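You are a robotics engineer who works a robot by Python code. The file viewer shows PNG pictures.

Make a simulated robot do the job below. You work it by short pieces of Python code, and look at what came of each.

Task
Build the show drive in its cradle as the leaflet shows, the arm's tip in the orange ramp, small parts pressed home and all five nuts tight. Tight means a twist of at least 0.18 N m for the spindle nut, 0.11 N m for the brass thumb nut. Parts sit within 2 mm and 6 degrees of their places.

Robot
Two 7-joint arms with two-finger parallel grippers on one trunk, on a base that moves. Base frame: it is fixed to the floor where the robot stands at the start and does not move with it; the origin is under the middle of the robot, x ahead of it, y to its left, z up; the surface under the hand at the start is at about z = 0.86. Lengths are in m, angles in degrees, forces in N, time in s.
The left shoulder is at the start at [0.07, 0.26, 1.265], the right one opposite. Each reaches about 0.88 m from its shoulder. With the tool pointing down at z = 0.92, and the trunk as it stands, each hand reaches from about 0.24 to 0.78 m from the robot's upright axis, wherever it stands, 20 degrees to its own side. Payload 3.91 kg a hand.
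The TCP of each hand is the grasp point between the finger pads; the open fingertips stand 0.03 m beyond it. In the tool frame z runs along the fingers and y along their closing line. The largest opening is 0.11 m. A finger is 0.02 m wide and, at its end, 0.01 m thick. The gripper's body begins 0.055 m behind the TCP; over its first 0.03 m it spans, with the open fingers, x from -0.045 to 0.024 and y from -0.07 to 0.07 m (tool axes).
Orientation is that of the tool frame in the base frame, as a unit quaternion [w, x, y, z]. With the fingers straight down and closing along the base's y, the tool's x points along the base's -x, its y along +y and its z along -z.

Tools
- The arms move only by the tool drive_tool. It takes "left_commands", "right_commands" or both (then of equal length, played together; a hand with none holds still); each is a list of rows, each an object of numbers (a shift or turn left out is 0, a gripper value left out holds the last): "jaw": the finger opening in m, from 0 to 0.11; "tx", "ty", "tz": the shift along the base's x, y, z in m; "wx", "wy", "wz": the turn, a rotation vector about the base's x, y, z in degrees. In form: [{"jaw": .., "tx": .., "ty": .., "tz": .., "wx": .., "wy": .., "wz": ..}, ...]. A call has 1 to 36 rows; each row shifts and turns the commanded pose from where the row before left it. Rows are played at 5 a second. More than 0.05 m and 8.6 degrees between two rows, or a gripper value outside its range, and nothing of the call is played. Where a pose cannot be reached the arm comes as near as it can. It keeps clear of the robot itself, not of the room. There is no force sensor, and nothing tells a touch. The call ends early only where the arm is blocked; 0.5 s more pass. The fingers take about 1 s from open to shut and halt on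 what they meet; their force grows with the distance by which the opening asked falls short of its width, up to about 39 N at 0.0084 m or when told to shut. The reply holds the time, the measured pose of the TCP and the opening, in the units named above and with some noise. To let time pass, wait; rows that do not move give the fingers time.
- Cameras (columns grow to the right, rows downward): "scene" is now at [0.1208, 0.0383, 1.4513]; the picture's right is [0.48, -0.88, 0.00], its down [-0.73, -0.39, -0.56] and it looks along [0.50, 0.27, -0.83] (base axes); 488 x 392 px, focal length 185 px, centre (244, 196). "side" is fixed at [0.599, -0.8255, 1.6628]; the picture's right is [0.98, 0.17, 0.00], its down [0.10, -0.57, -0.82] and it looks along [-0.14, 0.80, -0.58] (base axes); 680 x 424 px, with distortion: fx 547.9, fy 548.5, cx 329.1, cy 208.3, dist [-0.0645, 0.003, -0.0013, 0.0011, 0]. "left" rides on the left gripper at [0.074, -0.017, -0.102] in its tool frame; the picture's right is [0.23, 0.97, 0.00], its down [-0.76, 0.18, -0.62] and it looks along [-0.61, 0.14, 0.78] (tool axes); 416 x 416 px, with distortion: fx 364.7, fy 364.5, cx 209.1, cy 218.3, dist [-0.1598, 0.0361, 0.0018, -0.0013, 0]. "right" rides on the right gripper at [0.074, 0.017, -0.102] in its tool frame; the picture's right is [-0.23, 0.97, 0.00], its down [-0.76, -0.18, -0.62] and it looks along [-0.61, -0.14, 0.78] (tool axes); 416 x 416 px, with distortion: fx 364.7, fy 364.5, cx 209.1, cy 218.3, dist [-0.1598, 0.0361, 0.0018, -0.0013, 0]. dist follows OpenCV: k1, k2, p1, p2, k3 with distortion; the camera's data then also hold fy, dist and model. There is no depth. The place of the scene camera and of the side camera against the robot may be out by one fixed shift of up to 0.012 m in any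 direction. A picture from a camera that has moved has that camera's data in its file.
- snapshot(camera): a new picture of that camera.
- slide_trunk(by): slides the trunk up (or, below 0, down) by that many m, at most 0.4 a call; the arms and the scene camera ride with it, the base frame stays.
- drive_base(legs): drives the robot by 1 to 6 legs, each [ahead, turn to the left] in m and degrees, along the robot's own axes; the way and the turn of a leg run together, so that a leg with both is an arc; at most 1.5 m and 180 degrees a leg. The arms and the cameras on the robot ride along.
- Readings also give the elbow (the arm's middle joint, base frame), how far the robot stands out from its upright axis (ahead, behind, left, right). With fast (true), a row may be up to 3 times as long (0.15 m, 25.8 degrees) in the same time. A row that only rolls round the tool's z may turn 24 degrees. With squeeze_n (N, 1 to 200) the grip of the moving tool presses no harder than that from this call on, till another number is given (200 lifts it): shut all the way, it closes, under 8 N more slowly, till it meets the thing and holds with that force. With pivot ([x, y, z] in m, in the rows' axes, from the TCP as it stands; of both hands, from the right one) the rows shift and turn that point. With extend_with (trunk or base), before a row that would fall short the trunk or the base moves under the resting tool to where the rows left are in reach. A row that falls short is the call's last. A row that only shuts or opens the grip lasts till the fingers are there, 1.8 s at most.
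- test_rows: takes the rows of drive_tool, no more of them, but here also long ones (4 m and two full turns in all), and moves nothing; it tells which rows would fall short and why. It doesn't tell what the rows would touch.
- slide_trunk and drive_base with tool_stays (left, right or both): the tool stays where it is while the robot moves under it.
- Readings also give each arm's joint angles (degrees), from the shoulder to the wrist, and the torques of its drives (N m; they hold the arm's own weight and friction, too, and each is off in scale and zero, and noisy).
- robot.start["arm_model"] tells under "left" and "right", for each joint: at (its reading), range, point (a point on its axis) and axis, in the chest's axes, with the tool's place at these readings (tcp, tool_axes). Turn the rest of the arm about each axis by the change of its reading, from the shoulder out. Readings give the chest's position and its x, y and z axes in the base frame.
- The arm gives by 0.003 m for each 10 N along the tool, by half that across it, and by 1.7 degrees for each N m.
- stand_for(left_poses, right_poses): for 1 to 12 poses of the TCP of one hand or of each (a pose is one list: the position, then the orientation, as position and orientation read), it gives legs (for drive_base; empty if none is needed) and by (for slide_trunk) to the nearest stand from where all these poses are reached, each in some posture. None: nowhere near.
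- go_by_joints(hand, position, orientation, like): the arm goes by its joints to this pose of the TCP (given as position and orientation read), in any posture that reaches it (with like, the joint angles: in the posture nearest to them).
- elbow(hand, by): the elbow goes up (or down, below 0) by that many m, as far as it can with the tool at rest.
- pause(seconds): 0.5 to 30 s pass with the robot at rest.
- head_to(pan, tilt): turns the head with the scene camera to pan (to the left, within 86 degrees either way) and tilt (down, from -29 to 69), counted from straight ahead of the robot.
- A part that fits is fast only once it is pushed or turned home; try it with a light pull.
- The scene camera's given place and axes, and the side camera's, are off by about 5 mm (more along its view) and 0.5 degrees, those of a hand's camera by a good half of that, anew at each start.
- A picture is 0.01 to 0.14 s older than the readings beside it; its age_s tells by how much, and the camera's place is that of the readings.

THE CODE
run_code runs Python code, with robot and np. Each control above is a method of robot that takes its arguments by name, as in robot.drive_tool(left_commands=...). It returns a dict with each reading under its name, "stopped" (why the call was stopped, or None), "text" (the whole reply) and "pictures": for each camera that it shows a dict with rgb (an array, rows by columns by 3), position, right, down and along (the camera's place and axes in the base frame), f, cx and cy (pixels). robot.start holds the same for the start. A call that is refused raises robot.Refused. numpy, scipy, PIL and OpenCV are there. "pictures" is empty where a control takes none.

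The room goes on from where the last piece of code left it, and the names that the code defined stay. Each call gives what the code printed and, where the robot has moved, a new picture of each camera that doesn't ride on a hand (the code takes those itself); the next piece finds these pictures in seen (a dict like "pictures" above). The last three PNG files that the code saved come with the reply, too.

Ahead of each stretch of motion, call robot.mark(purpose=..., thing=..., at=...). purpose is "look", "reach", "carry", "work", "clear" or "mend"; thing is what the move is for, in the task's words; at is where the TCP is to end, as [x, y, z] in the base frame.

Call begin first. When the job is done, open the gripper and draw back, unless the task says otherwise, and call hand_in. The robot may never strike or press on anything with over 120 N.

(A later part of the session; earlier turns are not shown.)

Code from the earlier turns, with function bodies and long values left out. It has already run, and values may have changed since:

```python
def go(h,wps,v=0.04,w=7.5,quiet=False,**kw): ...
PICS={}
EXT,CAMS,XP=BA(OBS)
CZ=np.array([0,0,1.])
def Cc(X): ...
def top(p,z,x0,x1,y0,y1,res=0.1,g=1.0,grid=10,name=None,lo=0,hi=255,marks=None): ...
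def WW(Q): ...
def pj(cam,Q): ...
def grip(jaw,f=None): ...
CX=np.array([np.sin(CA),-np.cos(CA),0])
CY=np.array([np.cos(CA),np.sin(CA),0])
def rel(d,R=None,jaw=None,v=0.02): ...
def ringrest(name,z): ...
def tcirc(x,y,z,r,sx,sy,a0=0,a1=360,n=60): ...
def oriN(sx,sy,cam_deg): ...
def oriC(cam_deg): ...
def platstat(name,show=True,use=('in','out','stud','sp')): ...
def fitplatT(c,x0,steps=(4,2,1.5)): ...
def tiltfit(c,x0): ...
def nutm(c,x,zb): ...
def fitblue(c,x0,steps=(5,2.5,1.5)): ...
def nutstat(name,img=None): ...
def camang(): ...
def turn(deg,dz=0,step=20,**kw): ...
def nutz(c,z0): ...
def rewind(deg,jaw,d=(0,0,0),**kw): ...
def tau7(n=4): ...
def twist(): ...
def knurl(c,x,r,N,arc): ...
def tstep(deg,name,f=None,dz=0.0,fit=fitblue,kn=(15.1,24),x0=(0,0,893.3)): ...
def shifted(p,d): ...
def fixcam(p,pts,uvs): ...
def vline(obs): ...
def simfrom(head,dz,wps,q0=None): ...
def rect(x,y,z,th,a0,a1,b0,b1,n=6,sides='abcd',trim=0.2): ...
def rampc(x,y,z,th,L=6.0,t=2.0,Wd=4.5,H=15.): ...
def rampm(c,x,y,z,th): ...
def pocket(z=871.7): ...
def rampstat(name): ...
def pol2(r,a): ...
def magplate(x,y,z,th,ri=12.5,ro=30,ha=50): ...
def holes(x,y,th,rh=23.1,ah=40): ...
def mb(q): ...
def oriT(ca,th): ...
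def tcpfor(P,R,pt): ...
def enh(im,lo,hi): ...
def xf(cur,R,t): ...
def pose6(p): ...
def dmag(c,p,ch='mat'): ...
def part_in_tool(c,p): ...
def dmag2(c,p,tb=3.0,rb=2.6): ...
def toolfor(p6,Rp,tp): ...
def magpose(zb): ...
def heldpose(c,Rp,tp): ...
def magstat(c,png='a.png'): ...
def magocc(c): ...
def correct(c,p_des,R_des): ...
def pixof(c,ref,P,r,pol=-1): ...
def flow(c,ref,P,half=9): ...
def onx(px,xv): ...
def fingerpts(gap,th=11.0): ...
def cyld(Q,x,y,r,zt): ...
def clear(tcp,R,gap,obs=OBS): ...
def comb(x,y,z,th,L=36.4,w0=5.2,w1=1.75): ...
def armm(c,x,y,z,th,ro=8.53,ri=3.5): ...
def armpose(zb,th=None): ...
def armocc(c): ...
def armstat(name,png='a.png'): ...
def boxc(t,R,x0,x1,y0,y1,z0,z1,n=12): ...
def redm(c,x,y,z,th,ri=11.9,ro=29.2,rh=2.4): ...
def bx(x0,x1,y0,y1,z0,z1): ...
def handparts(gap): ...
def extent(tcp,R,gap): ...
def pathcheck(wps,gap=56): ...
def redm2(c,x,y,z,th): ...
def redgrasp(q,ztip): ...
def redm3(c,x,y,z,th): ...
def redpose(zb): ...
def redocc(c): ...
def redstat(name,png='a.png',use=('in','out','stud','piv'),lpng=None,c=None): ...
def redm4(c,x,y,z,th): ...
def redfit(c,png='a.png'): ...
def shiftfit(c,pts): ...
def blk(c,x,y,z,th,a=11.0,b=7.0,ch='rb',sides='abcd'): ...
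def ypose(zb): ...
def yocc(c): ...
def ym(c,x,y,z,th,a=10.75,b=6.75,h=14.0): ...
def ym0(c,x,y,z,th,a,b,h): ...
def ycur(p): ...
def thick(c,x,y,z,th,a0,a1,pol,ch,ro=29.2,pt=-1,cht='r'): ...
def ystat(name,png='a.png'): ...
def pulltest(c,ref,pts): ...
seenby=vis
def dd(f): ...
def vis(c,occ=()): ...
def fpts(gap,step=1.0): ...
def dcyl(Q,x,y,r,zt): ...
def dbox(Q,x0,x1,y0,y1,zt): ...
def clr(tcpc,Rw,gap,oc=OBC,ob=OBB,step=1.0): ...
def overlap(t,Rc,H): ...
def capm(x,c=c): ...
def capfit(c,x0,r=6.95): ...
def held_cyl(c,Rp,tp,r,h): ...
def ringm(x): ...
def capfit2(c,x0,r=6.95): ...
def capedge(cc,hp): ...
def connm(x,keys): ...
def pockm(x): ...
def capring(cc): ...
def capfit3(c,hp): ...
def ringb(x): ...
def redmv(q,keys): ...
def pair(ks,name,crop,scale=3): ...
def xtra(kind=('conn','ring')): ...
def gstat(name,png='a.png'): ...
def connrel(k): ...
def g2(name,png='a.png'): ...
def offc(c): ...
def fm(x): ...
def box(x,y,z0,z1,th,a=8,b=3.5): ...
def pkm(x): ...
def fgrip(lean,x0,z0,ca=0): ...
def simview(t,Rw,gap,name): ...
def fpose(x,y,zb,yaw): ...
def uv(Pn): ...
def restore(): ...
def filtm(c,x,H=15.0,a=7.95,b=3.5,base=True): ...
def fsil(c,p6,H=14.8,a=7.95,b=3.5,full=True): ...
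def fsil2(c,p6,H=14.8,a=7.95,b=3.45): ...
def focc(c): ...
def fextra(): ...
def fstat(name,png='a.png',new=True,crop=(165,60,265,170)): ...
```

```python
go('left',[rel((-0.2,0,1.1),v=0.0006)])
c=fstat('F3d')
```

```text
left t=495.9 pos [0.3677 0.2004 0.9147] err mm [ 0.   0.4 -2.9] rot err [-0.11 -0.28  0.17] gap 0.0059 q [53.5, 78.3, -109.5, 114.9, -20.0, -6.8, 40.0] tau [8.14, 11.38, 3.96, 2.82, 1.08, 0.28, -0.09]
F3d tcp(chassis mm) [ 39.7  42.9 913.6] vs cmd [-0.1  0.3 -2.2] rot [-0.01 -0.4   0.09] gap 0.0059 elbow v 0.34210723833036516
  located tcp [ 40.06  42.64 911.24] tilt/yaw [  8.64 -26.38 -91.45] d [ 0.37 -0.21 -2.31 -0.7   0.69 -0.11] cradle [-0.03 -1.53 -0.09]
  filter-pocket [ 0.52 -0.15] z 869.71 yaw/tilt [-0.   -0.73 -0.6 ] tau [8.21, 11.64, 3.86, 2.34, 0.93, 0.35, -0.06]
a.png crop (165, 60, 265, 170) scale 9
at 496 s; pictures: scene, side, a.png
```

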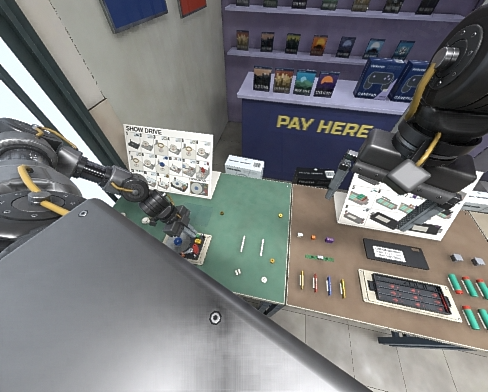

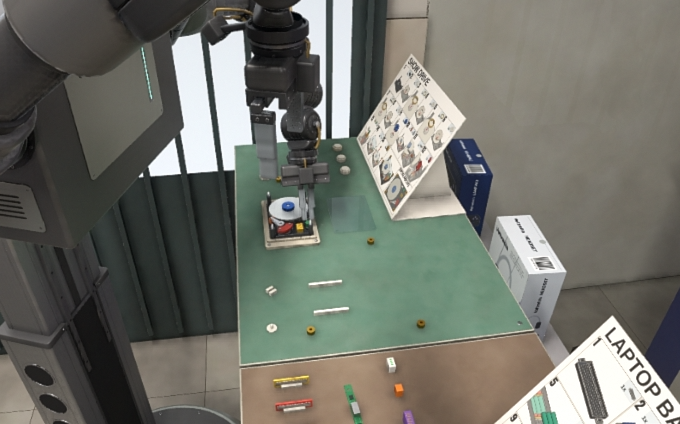

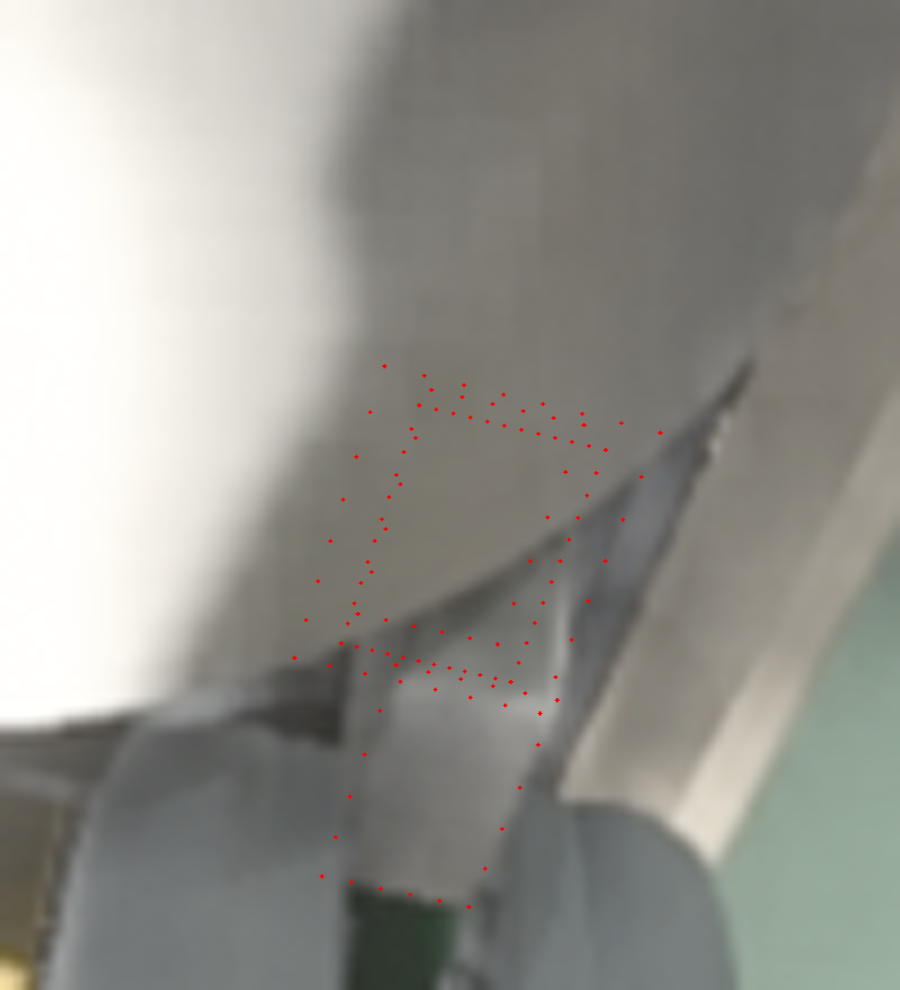

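```python
robot.mark(purpose="clear",thing="white filter",at=list(map(float,rel((0.4,-0.1,-3.2))[0])))
go('left',[rel((0.4,-0.1,-3.2),v=0.0011)])
c=fstat('F3e')
print(list(PICS.keys()))
```

```text
left t=497.1 pos [0.3686 0.2018 0.9137] err mm [ 0.9  2.3 -0.7] rot err [ 0.07 -0.41  0.21] gap 0.0059 q [53.3, 78.1, -109.5, 114.7, -19.7, -7.0, 39.8] tau [6.01, 10.24, 2.36, 2.42, 0.47, 0.3, -0.05]
F3e tcp(chassis mm) [ 38.2  43.7 911.9] vs cmd [ 0.3  2.4 -0.7] rot [ 0.06 -0.5   0.16] gap 0.0059 elbow v 0.3392412443768988
  located tcp [ 40.19  41.97 911.15] tilt/yaw [  9.56 -26.08 -91.76] d [ 2.   -1.77 -0.73 -0.49 -0.04 -0.09] cradle [ 1.75 -1.1  -0.11]
  filter-pocket [ 0.65 -0.19] z 869.62 yaw/tilt [ 0.08  0.15 -0.6 ] tau [6.57, 10.18, 2.43, 2.05, 0.38, 0.29, -0.05]
a.png crop (165, 60, 265, 170) scale 9
['L1', 'C1', 'R1', 'LA', 'LB', 'V1', 'V2', 'V2b', 'L0', 'H1', 'H2', 'G1', 'G1c', 'P1a', 'P1b', 'P1c', 'P1d', 'P1e', 'S1a', 'S1b', 'S1c', 'S1d', 'S1e', 'G2a', 'G2b', 'P2a', 'P2b', 'P2c', 'S2a', 'S2b', 'S2b2', 'S2c', 'S2d', 'S2e', 'G3a', 'G3b', 'G3c', 'G3d', 'G3e', 'P3a', 'P3b', 'P3c', 'S3a', 'S3b', 'S3c', 'S3d', 'S3e', 'G4a', 'G4b', 'G4c', 'G4d', 'P4a', 'P4b', 'P4c', 'N1a', 'N1b', 'N1c', 'N1d', 'N1e', 'N1f', 'N1g', 'N2a', 'N3a', 'N4a', 'N5a', 'N5b', 'N5c0', 'N5c1', 'N5c2', 'N5d0', 'N5d1', 'N5e0', 'N5e1', 'N5e2', 'N5e3', 'T1', 'R1a', 'R1b', 'R1c', 'R2a', 'R2b', 'R2c', 'R2d', 'R2e', 'R2f', 'R2g', 'M1a', 'M1b', 'M1c', 'M1d', 'M1e', 'M1f', 'M1g', 'M1h', 'M2a', 'M2b', 'M2c', 'M2d', 'M2e', 'M2f', 'M2g', 'A1a', 'A1b', 'A1c', 'A2a', 'A2b', 'A2c', 'A2d', 'A3', 'U1a', 'U1b', 'U1c', 'U1d', 'U1e', 'U1f', 'U2a', 'U2b', 'U2c', 'U2d', 'U2e', 'U2f', 'U2g', 'U2h', 'U2i', 'U2j', 'U2k', 'Y1a', 'Y1b', 'Y1c', 'Y1d', 'Y1e', 'Y2a', 'Y2b', 'Y2c', 'Y2d', 'Y2e', 'Y2f', 'Y2g', 'Y2h', 'Y2i', 'Y2j',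 'U3a', 'U3b', 'U3c', 'U3d', 'U3e', 'C1a', 'C1b', 'C1c', 'C2a', 'C2b', 'C2c', 'C2d', 'C2e', 'C2f', 'C2g', 'C2h', 'C2i', 'C2j', 'C2k', 'C2l', 'C2m', 'C2n', 'C2o', 'C2p', 'C2q', 'C2r', 'C2s', 'C2t', 'C2u', 'C3a', 'C3b', 'C3c', 'C3d', 'C3e', 'C3f', 'C3g', 'C3h', 'C3i', 'C4a', 'C4b', 'C4c', 'C4d', 'C4e', 'C4f', 'C4g', 'C4h', 'C5a', 'C5b', 'C5c', 'C5d', 'C5e', 'C6a', 'C6b', 'C6c', 'C6d', 'C6e', 'C6f', 'C7a', 'C7b', 'C7c', 'C7d', 'C7e', 'C7f', 'C7g', 'C8a', 'C8b', 'C8c', 'C8d', 'C8e', 'C8f0', 'C8f1', 'C8f2', 'C8g', 'C8h', 'F1a', 'F1b', 'F1c', 'F2a', 'F2b', 'F2c', 'F3a', 'F3b', 'F3c', 'F3d', 'F3e']
at 498 s; pictures: scene, side, a.png
```

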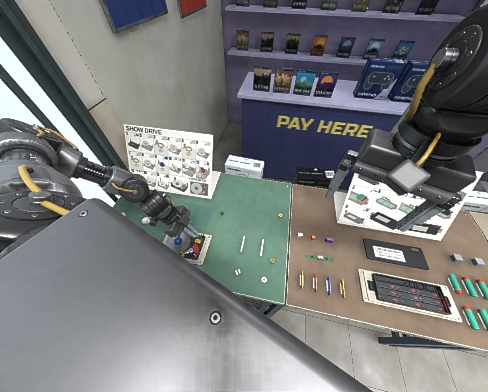

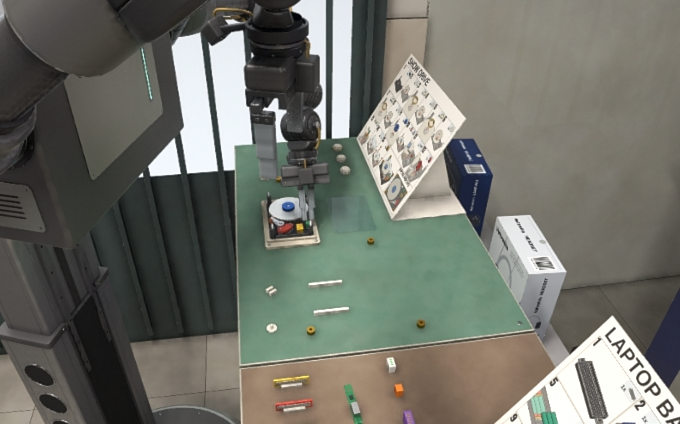

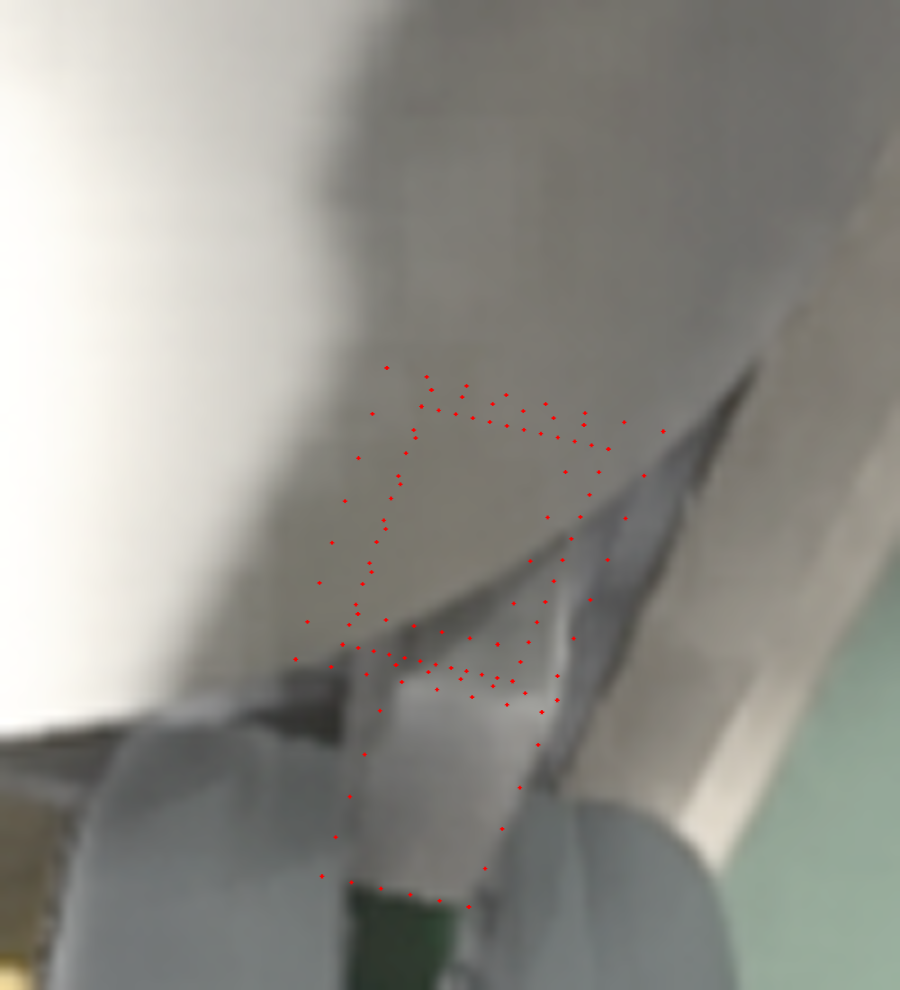

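```python
grip(0.0105,200)
c=fstat('F3f')
for k in ['L1','LA','LB','L0','V1','V2','H1','H2']:
    p=PICS[k]; print(k,p['rgb'].shape,np.round(p['position'],3),np.round(p['along'],2))
```

```text
left t=498.5 pos [0.3681 0.2004 0.9115] err mm [ 0.4  0.9 -2.9] rot err [ 0.   -0.5   0.22] gap 0.0108 q [53.0, 77.9, -109.5, 114.6, -19.4, -7.1, 39.8] tau [7.03, 10.29, 3.16, 2.22, 0.74, 0.27, -0.04]
F3f tcp(chassis mm) [ 39.7  42.8 909.9] vs cmd [-0.1  0.6 -2.7] rot [ 0.05 -0.48  0.11] gap 0.0108 elbow v 0.3408004761960858
  located tcp [ 40.79  41.43 909.14] tilt/yaw [  9.66 -26.12 -91.85] d [ 1.07 -1.38 -0.79 -0.52 -0.15 -0.09] cradle [ 2.08 -1.08 -0.12]
  filter-pocket [ 1.3  -0.67] z 867.61 yaw/tilt [ 0.04  0.23 -0.67] tau [7.66, 10.59, 3.0, 2.41, 0.68, 0.29, -0.06]
a.png crop (165, 60, 265, 170) scale 9
L1 (416, 416, 3) [0.468 0.164 1.264] [ 0.56  0.28 -0.78]
LA (416, 416, 3) [0.362 0.329 1.135] [ 0.76  0.41 -0.5 ]
LB (416, 416, 3) [0.274 0.457 1.141] [ 0.8   0.43 -0.42]
L0 (416, 416, 3) [0.48  0.244 1.184] [ 0.61  0.14 -0.78]
V1 (416, 416, 3) [0.255 0.348 1.076] [ 0.33 -0.52 -0.78]
V2 (416, 416, 3) [0.394 0.259 1.068] [-0.53 -0.33 -0.78]
H1 (416, 416, 3) [0.368 0.488 1.076] [-0.53 -0.33 -0.78]
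H2 (416, 416, 3) [0.281 0.497 1.035] [ 0.33 -0.53 -0.78]
at 499 s; pictures: scene, side, a.png
```

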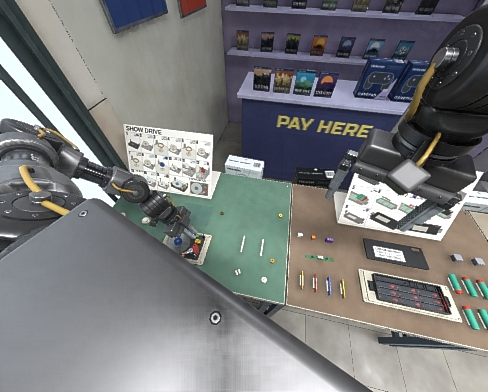

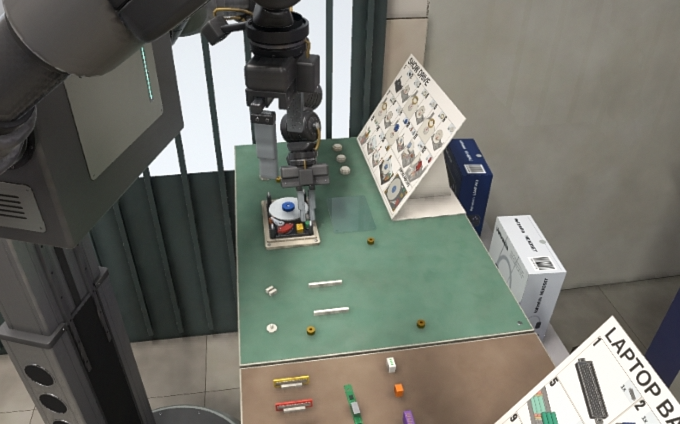

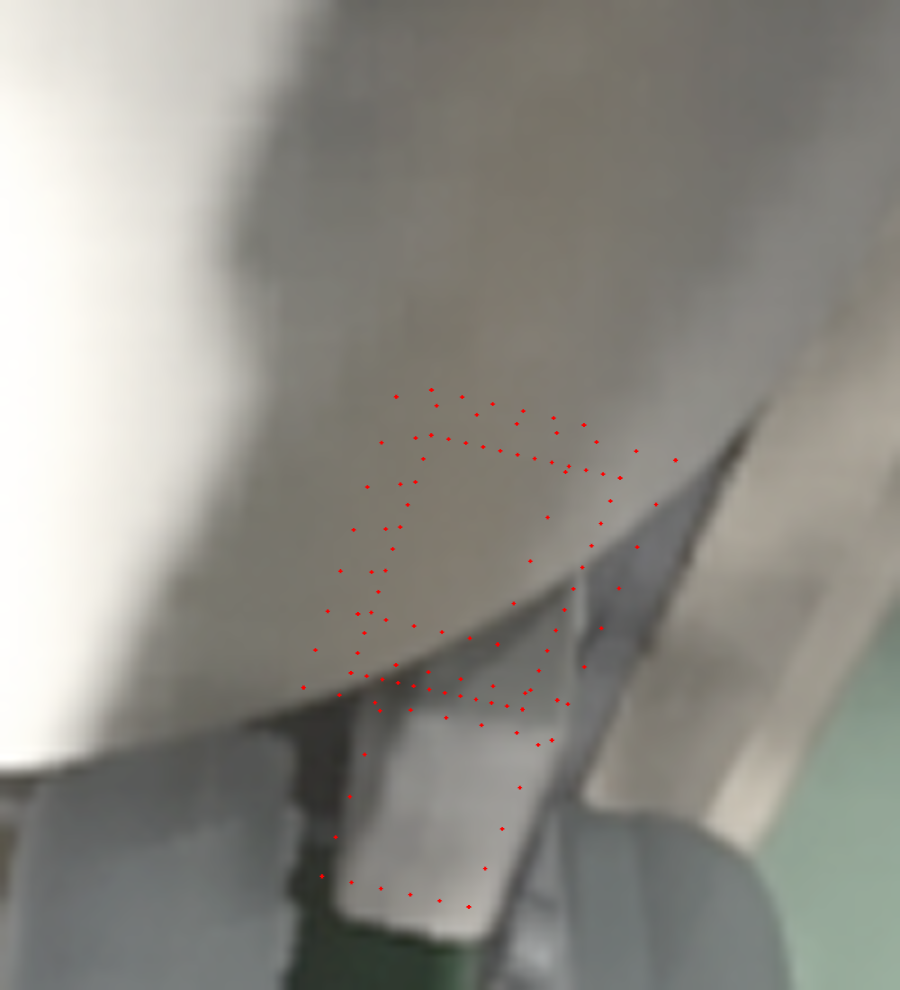

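```python
from PIL import Image
import cv2
for k,fn in (('LA','a.png'),('LB','b.png')):
    im=np.asarray(PICS[k]['rgb']); im=np.clip(im,0,255).astype(np.uint8)
    Image.fromarray(cv2.resize(im,None,fx=3,fy=3,interpolation=cv2.INTER_CUBIC)).save(fn)
```

```text
at 499 s; pictures: a.png, b.png
```

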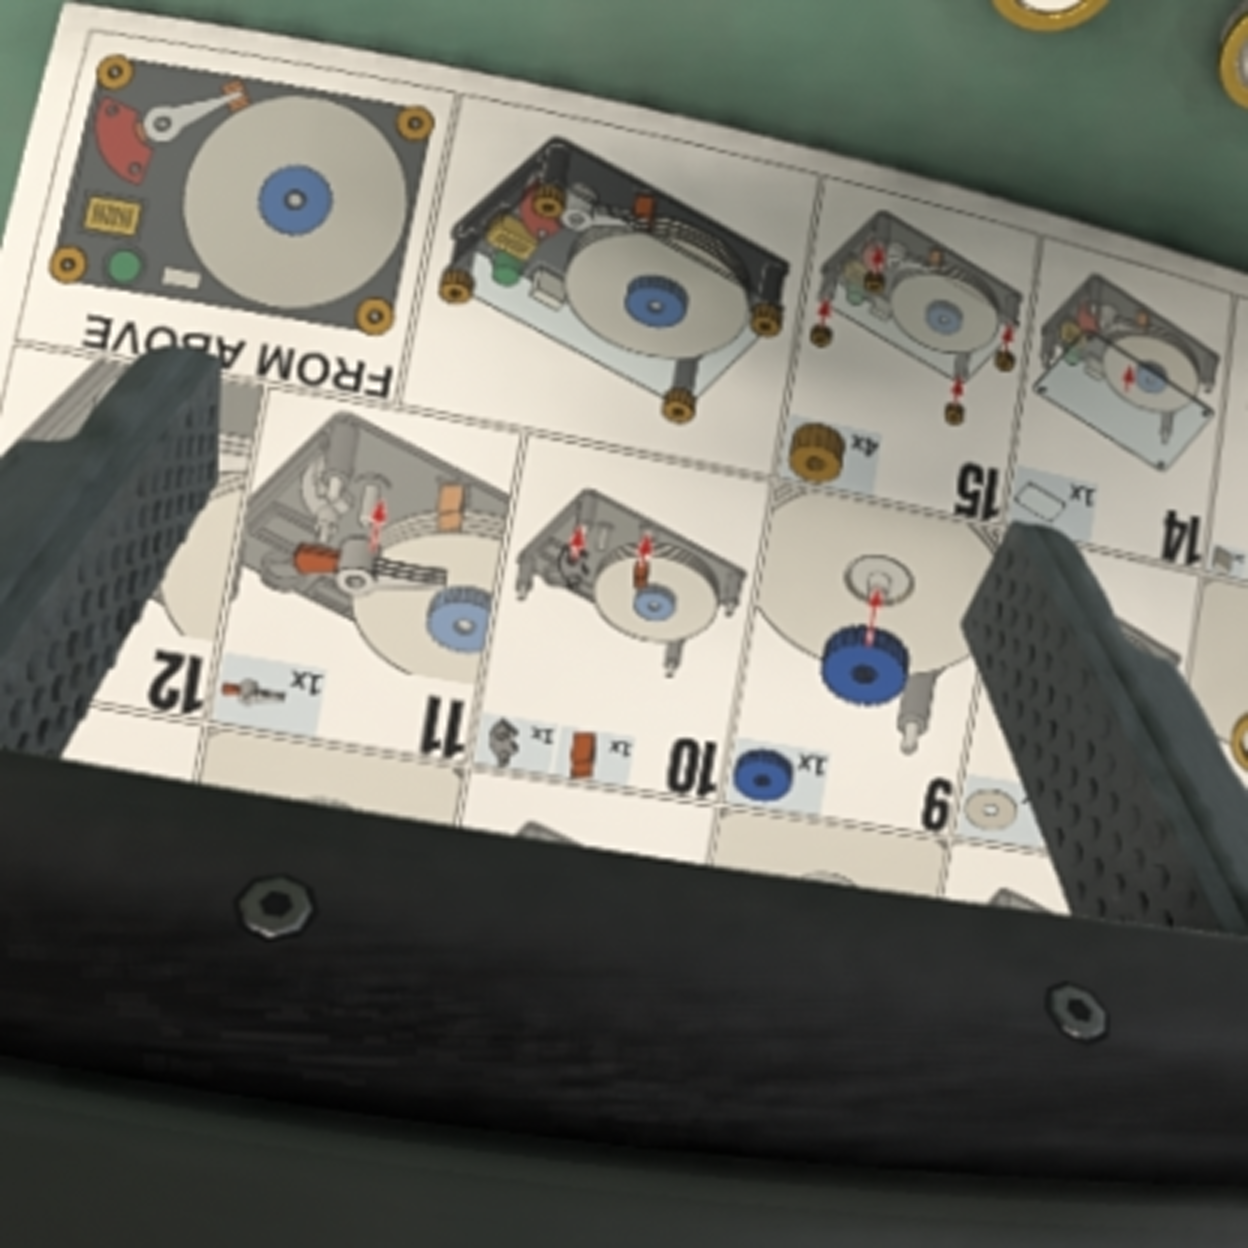

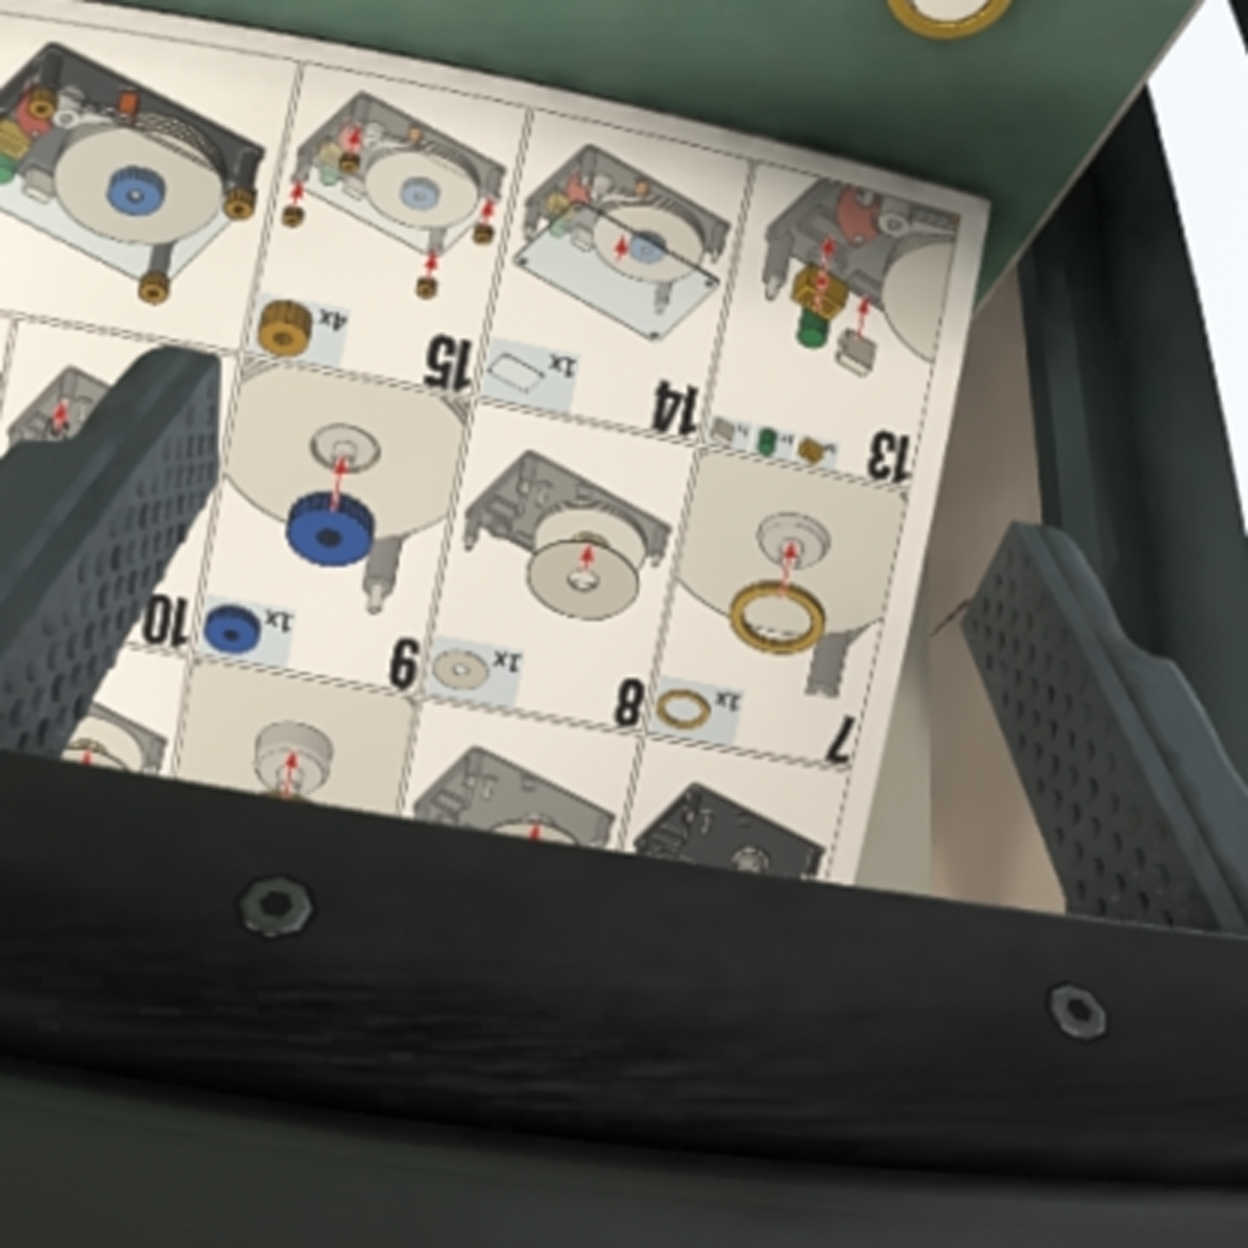

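```python
for k in PICS:
    if k[0]=='C' and len(k)>2:
        c_=CAMS.get(k)
        if c_ is None: continue
        t,R=c_['tcp']
        Rc=np.array([CX,CY,CZ])@R
        ang=np.degrees(np.arctan2(Rc[1,0],Rc[0,0])); lean=np.degrees(np.arccos(-Rc[2,2]))
        print(k,Cc(t)[0].round(1),'camang %.0f lean %.0f'%(ang,lean),{kk:PICS[k][kk] for kk in PICS[k] if kk in('gap','t')})
print(PICS['C8h'].keys())
```

```text
C1a [-105.2   99.4  921.6] camang 0 lean 0 {'gap': 0.0299}
C1b [-109.9   97.5  896.3] camang -0 lean 0 {'gap': 0.0221}
C1c [-109.7   98.2  894.6] camang -0 lean 0 {'gap': 0.0133}
C2a [ 62.9  45.2 930.5] camang -45 lean 1 {'gap': 0.0133}
C2b [ 61.9  43.  911.8] camang -45 lean 0 {'gap': 0.0133}
C2c [ 62.6  44.  911.5] camang -45 lean 0 {'gap': 0.0133}
C2d [ 62.4  44.5 911.1] camang -45 lean 0 {'gap': 0.0133}
C2e [ 61.4  44.6 906.3] camang -45 lean 0 {'gap': 0.0133}
C2f [ 61.5  44.5 906.1] camang -45 lean 0 {'gap': 0.0125}
C2g [ 61.5  44.5 906.1] camang -45 lean 0 {'gap': 0.0137}
C2h [ 61.5  44.7 907.3] camang -45 lean 0 {'gap': 0.0137}
C2i [ 61.4  45.1 909.9] camang -45 lean 0 {'gap': 0.0137}
C2j [ 61.1  45.1 910.8] camang -45 lean 0 {'gap': 0.0125}
C2k [ 62.1  43.8 910.5] camang -45 lean 0 {'gap': 0.0125}
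C2l [ 62.1  43.8 910.5] camang -45 lean 0 {'gap': 0.0125}
C2m [ 62.4  44.6 908.8] camang -45 lean 0 {'gap': 0.0125}
C2n [ 62.1  45.  906.2] camang -45 lean 0 {'gap': 0.0126}
C2o [ 62.1  45.  906.3] camang -45 lean 0 {'gap': 0.0133}
C2p [ 62.1  45.2 907.5] camang -45 lean 0 {'gap': 0.0133}
C2q [ 62.   44.8 907.3] camang -45 lean 0 {'gap': 0.0176}
C2r [ 61.9  45.3 909.1] camang -45 lean 0 {'gap': 0.0123}
C2s [ 61.7  44.9 908.6] camang -45 lean 0 {'gap': 0.0123}
C2t [ 61.4  44.7 908.9] camang -45 lean 0 {'gap': 0.0134}
C2u [ 61.3  45.1 910.7] camang -45 lean 0 {'gap': 0.0134}
C3a [ 62.   45.2 920.5] camang -45 lean 0 {'gap': 0.0131}
C3b [ 61.5  45.2 914.1] camang -45 lean 0 {'gap': 0.0131}
C3c [ 61.6  44.8 908.9] camang -45 lean 0 {'gap': 0.0131}
C3d [ 61.4  44.9 908.7] camang -45 lean 0 {'gap': 0.0173}
C3e [ 63.2  42.8 918.1] camang -45 lean 0 {'gap': 0.0}
C3f [ 63.5  42.2 915.6] camang -45 lean 0 {'gap': 0.0}
C3g [ 61.1  45.1 918.1] camang -45 lean 0 {'gap': 0.0181}
C3h [ 61.3  44.8 909.8] camang -45 lean 0 {'gap': 0.0181}
C3i [ 61.2  44.4 909.5] camang -45 lean 0 {'gap': 0.0138}
C4a [ 61.8  44.8 935.6] camang -45 lean 0 {'gap': 0.0128}
C4b [ 61.7  45.1 914.5] camang -45 lean 0 {'gap': 0.0128}
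C4c [ 61.9  44.5 909.3] camang -45 lean 0 {'gap': 0.0128}
C4d [ 61.8  44.3 904.4] camang -45 lean 0 {'gap': 0.0188}
C4e [ 61.   45.3 910.6] camang -45 lean 0 {'gap': 0.0122}
C4f [ 61.7  45.3 905.7] camang -45 lean 0 {'gap': 0.0122}
C4g [ 61.   45.6 905.8] camang -45 lean 0 {'gap': 0.0122}
C4h [ 60.6  45.9 904.8] camang -45 lean 0 {'gap': 0.0192}
C5a [ 63.4  42.6 917.9] camang -45 lean 0 {'gap': 0.0}
C5b [ 64.5  42.  915.4] camang -45 lean 0 {'gap': 0.0}
C5c [ 61.9  44.7 911.3] camang -45 lean 0 {'gap': 0.018}
C5d [ 61.6  45.2 911. ] camang -45 lean 0 {'gap': 0.0129}
C5e [ 61.9  45.1 912.7] camang -45 lean 0 {'gap': 0.0134}
C6a [ 61.6  45.2 927.3] camang -45 lean 0 {'gap': 0.0132}
C6b [ 62.2  44.8 916.8] camang -45 lean 0 {'gap': 0.0132}
C6c [ 61.4  44.6 912.3] camang -45 lean 0 {'gap': 0.0132}
C6d [ 61.5  45.3 911. ] camang -45 lean 0 {'gap': 0.0132}
C6e [ 61.7  45.7 910.7] camang -45 lean 0 {'gap': 0.0131}
C6f [ 61.4  46.4 906.4] camang -45 lean 0 {'gap': 0.0181}
C7a [ 61.2  45.5 909.7] camang -45 lean 0 {'gap': 0.0126}
C7b [ 61.3  44.7 909.7] camang -45 lean 0 {'gap': 0.0126}
C7c [ 60.9  44.6 909.6] camang -45 lean 0 {'gap': 0.0126}
C7d [ 61.1  44.6 909.6] camang -45 lean 0 {'gap': 0.0126}
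C7e [ 61.2  44.6 909.6] camang -45 lean 0 {'gap': 0.0126}
C7f [ 61.4  44.7 909.6] camang -45 lean 0 {'gap': 0.0125}
C7g [ 61.4  45.4 909.7] camang -45 lean 0 {'gap': 0.0125}
C8a [ 60.2  44.8 915.5] camang -45 lean 0 {'gap': 0.0125}
C8b [ 61.3  44.5 915.2] camang -45 lean 0 {'gap': 0.0125}
C8c [ 61.7  45.1 910.8] camang -45 lean 0 {'gap': 0.0125}
C8d [ 61.7  45.1 910.8] camang -45 lean 0 {'gap': 0.0125}
C8e [ 60.9  44.2 909.7] camang -45 lean 0 {'gap': 0.0125}
C8f0 [ 61.8  44.5 909.7] camang -45 lean 0 {'gap': 0.0125}
C8f1 [ 61.5  45.4 909.8] camang -45 lean 0 {'gap': 0.0125}
C8f2 [ 61.4  45.4 909.8] camang -45 lean 0 {'gap': 0.0125}
C8g [ 61.6  45.3 909.6] camang -45 lean 0 {'gap': 0.0125}
C8h [ 61.1  44.9 904.5] camang -45 lean 0 {'gap': 0.019}
dict_keys(['position', 'right', 'down', 'along', 'f', 'cx', 'cy', 'fy', 'dist', 'model', 'age_s', 'rgb', 'cam', 'cmd', 'meas', 'gap'])
at 499 s; pictures: none, as the robot has not moved
```

```python
def crop_at(k,P3,half=45,scale=6,g=0.7):
    c_=CAMS[k]; u=pj(c_,np.array([P3],float))[0]
    im=np.clip(np.asarray(c_['rgb'],float),0,255)
    M=np.array([[scale,0,(half-u[0])*scale],[0,scale,(half-u[1])*scale]],float)
    o=cv2.warpAffine(im.astype(np.float32),M,(2*half*scale,2*half*scale),flags=cv2.INTER_CUBIC)
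    o=(np.clip(o,0,255)/255)**g*255
    o=np.ascontiguousarray(o.astype(np.uint8)); cv2.putText(o,k,(5,20),0,0.7,(255,0,0),2)
    return o
ims=[crop_at('C1a',(-110,98,866),half=36),crop_at('C1b',(-110,98,866),half=36),crop_at('C2a',(65,41.4,876),half=36),crop_at('C4a',(65,41.4,876),half=36),crop_at('C3e',(65,41.4,876),half=36),crop_at('C8h',(65,41.4,876),half=36)]
Image.fromarray(np.vstack([np.hstack(ims[:3]),np.hstack(ims[3:])])).save('a.png')
ks=['Y2a','U2a','A2a','M2a','R2a','U3a']
ims=[crop_at(k,(65,41.4,871),half=36,g=0.5) for k in ks]
Image.fromarray(np.vstack([np.hstack(ims[:3]),np.hstack(ims[3:])])).save('b.png')
```

```text
at 499 s; pictures: a.png, b.png
```

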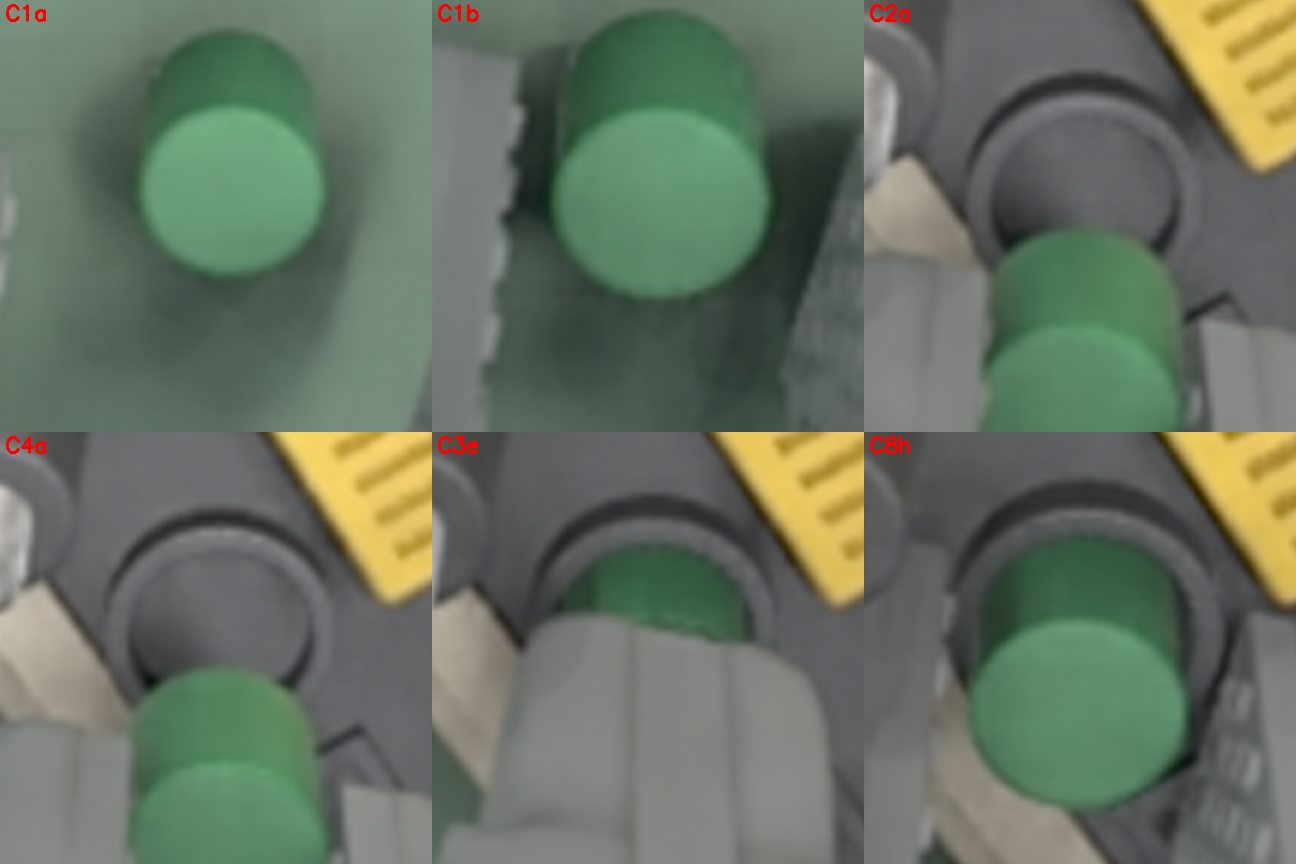

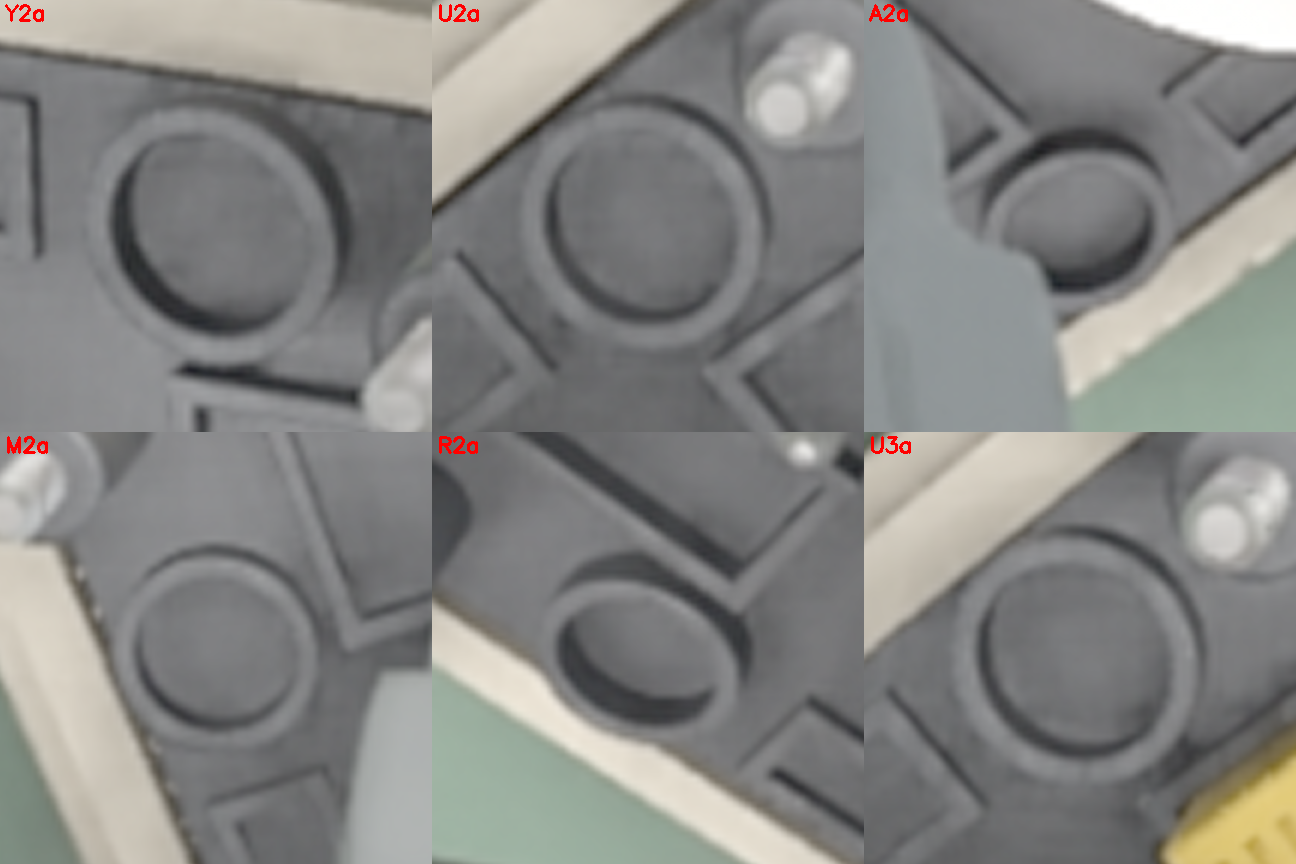

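```python
cor=np.array([(-59,111,860),(73,111,860),(73,199,860),(-59,199,860)],float)
res=[]
for k,c_ in CAMS.items():
    if 'tcp' not in c_: continue
    Pw=WW(cor); d=(Pw-c_['position'])@c_['along']
    u=pj(c_,cor)
    ok=(d>0.02)&(u[:,0]>5)&(u[:,0]<410)&(u[:,1]>5)&(u[:,1]<260)
    v_=(Pw-c_['position']); cs_=d/np.linalg.norm(v_,axis=1); ok&=cs_>0.75
    if ok.sum()>=2: res.append((k,ok.astype(int).tolist(),(d*1e3).round(0).tolist()))
for r in res: print(r)
```

```text
('L1', [0, 0, 1, 1], [320.0, 309.0, 363.0, 374.0])
('T1', [1, 1, 1, 0], [351.0, 272.0, 286.0, 365.0])
at 499 s; pictures: none, as the robot has not moved
```

```python
for q in cor: print(q,sorted(seenby(q),key=lambda r:r[2])[:10])
ims=[top(CAMS[k],860,-90,105,85,225,res=0.2,grid=20) for k in ('T1','L1')]
Image.fromarray(np.vstack(ims)).save('a.png')
ims=[]
for k in ('C1a','C2a','F2a','F1a'):
    ims.append(cv2.resize(np.clip(CAMS[k]['rgb'],0,255).astype(np.uint8),None,fx=1.5,fy=1.5))
Image.fromarray(np.vstack([np.hstack(ims[:2]),np.hstack(ims[2:])])).save('b.png')
```

```text
[-59. 111. 860.] [('C1c', [202.0, 32.0], 140), ('C1b', [200.0, 30.0], 141), ('C1a', [204.0, 32.0], 167), ('V1', [362.0, 146.0], 262), ('T1', [207.0, 258.0], 353)]
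[ 73. 111. 860.] [('C4h', [83.0, 195.0], 190), ('C8h', [82.0, 196.0], 190), ('C2g', [82.0, 195.0], 191), ('C4d', [82.0, 198.0], 191), ('C4f', [84.0, 195.0], 191), ('C4g', [84.0, 194.0], 191), ('C6f', [85.0, 193.0], 191), ('C2e', [83.0, 194.0], 192), ('C2f', [83.0, 195.0], 192), ('C2h', [83.0, 193.0], 192)]
[ 73. 199. 860.] [('T1', [58.0, 166.0], 314), ('L1', [230.0, 35.0], 411), ('M1a', [116.0, 247.0], 438)]
[-59. 199. 860.] [('L1', [349.0, 56.0], 442)]
at 499 s; pictures: a.png, b.png
```

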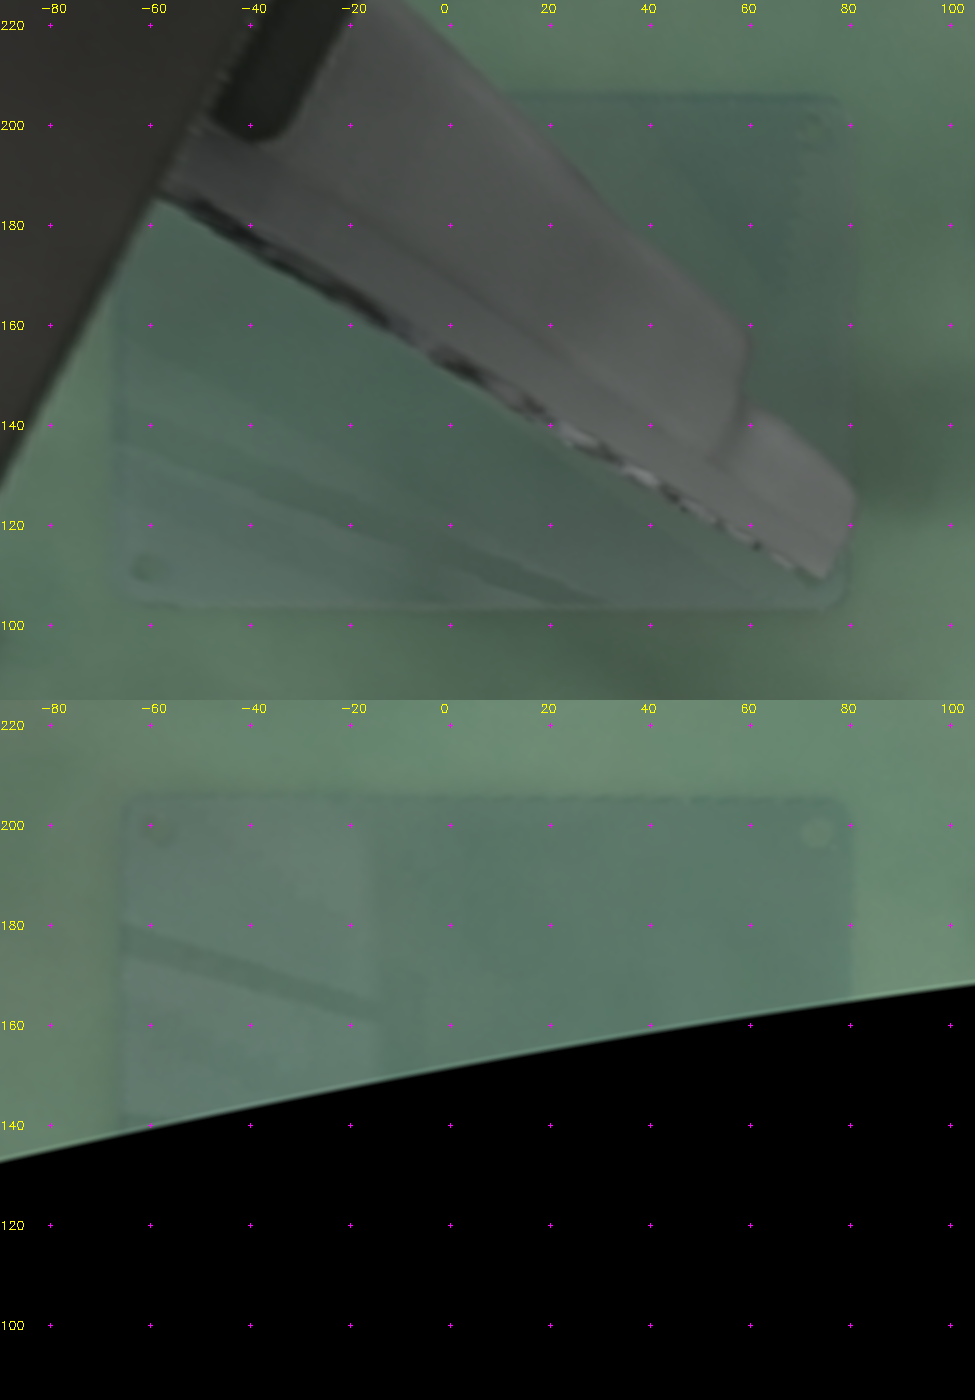

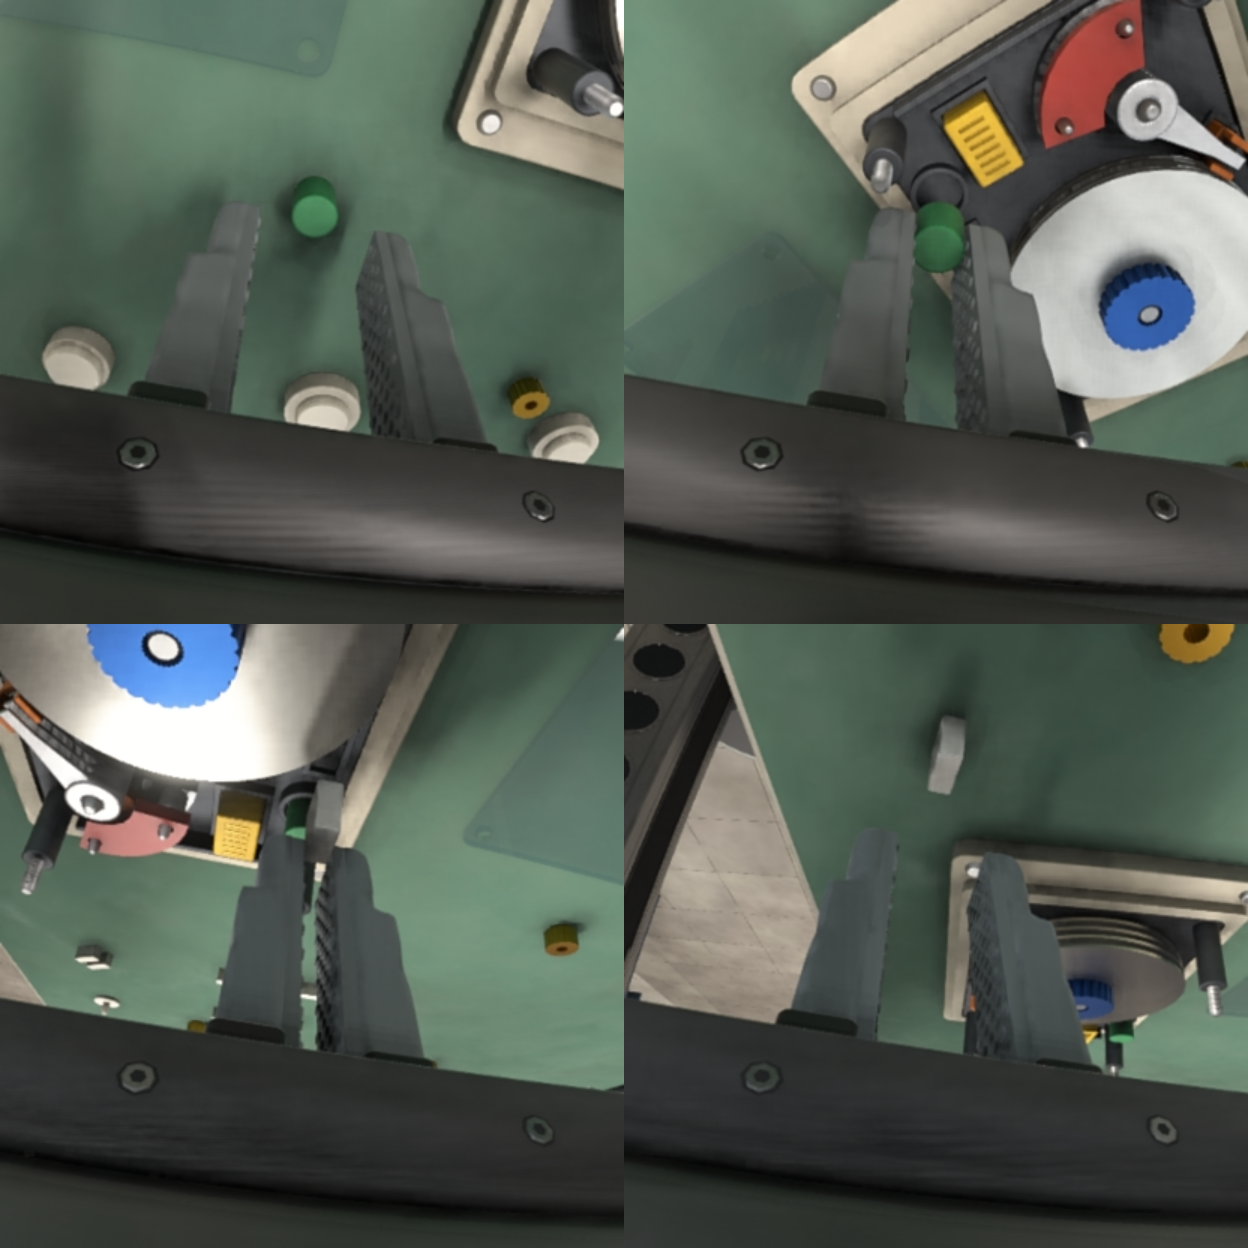

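```python
def topb(k,z,x0,x1,y0,y1,res=0.05,grid=5):
    c_=dict(CAMS[k]) if isinstance(k,str) else dict(k)
    im=top(c_,z,x0,x1,y0,y1,res=res,grid=0).astype(float)
    b=im[...,2]-0.0*im[...,1]
    m=im.reshape(-1,3); lo=np.percentile(m,1,axis=0); hi=np.percentile(m,99,axis=0)
    o=np.ascontiguousarray(np.clip((im-lo)/(hi-lo+1e-6)*255,0,255).astype(np.uint8))
    for x in np.arange(np.ceil(x0/grid)*grid,x1,grid):
        cc=int(round((x-x0)/res));cv2.putText(o,'%g'%x,(cc-10,12),0,0.4,(255,255,0),1)
        for y in np.arange(np.ceil(y0/grid)*grid,y1,grid):
            cv2.drawMarker(o,(cc,int(round((y1-y)/res))),(255,0,255),cv2.MARKER_CROSS,5,1)
    for y in np.arange(np.ceil(y0/grid)*grid,y1,grid):
        cv2.putText(o,'%g'%y,(0,int(round((y1-y)/res))+4),0,0.4,(255,255,0),1)
    return o
a=np.hstack([topb('C1a',860,-72,-47,99,124),topb('C1c',860,-72,-47,99,124)])
b=np.hstack([topb('C8h',860,60,85,99,124),topb('F2a',860,60,85,99,124)])
Image.fromarray(np.vstack([a,b])).save('a.png')
for k in ('C1a','C1c','C8h','F2a'): print(k,Cc(CAMS[k]['position'])[0].round(0))
```

```text
C1a [ -30.  117. 1025.]
C1c [-34. 116. 997.]
C8h [ 126.    3. 1007.]
F2a [-74.  25. 989.]
at 499 s; pictures: a.png
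```

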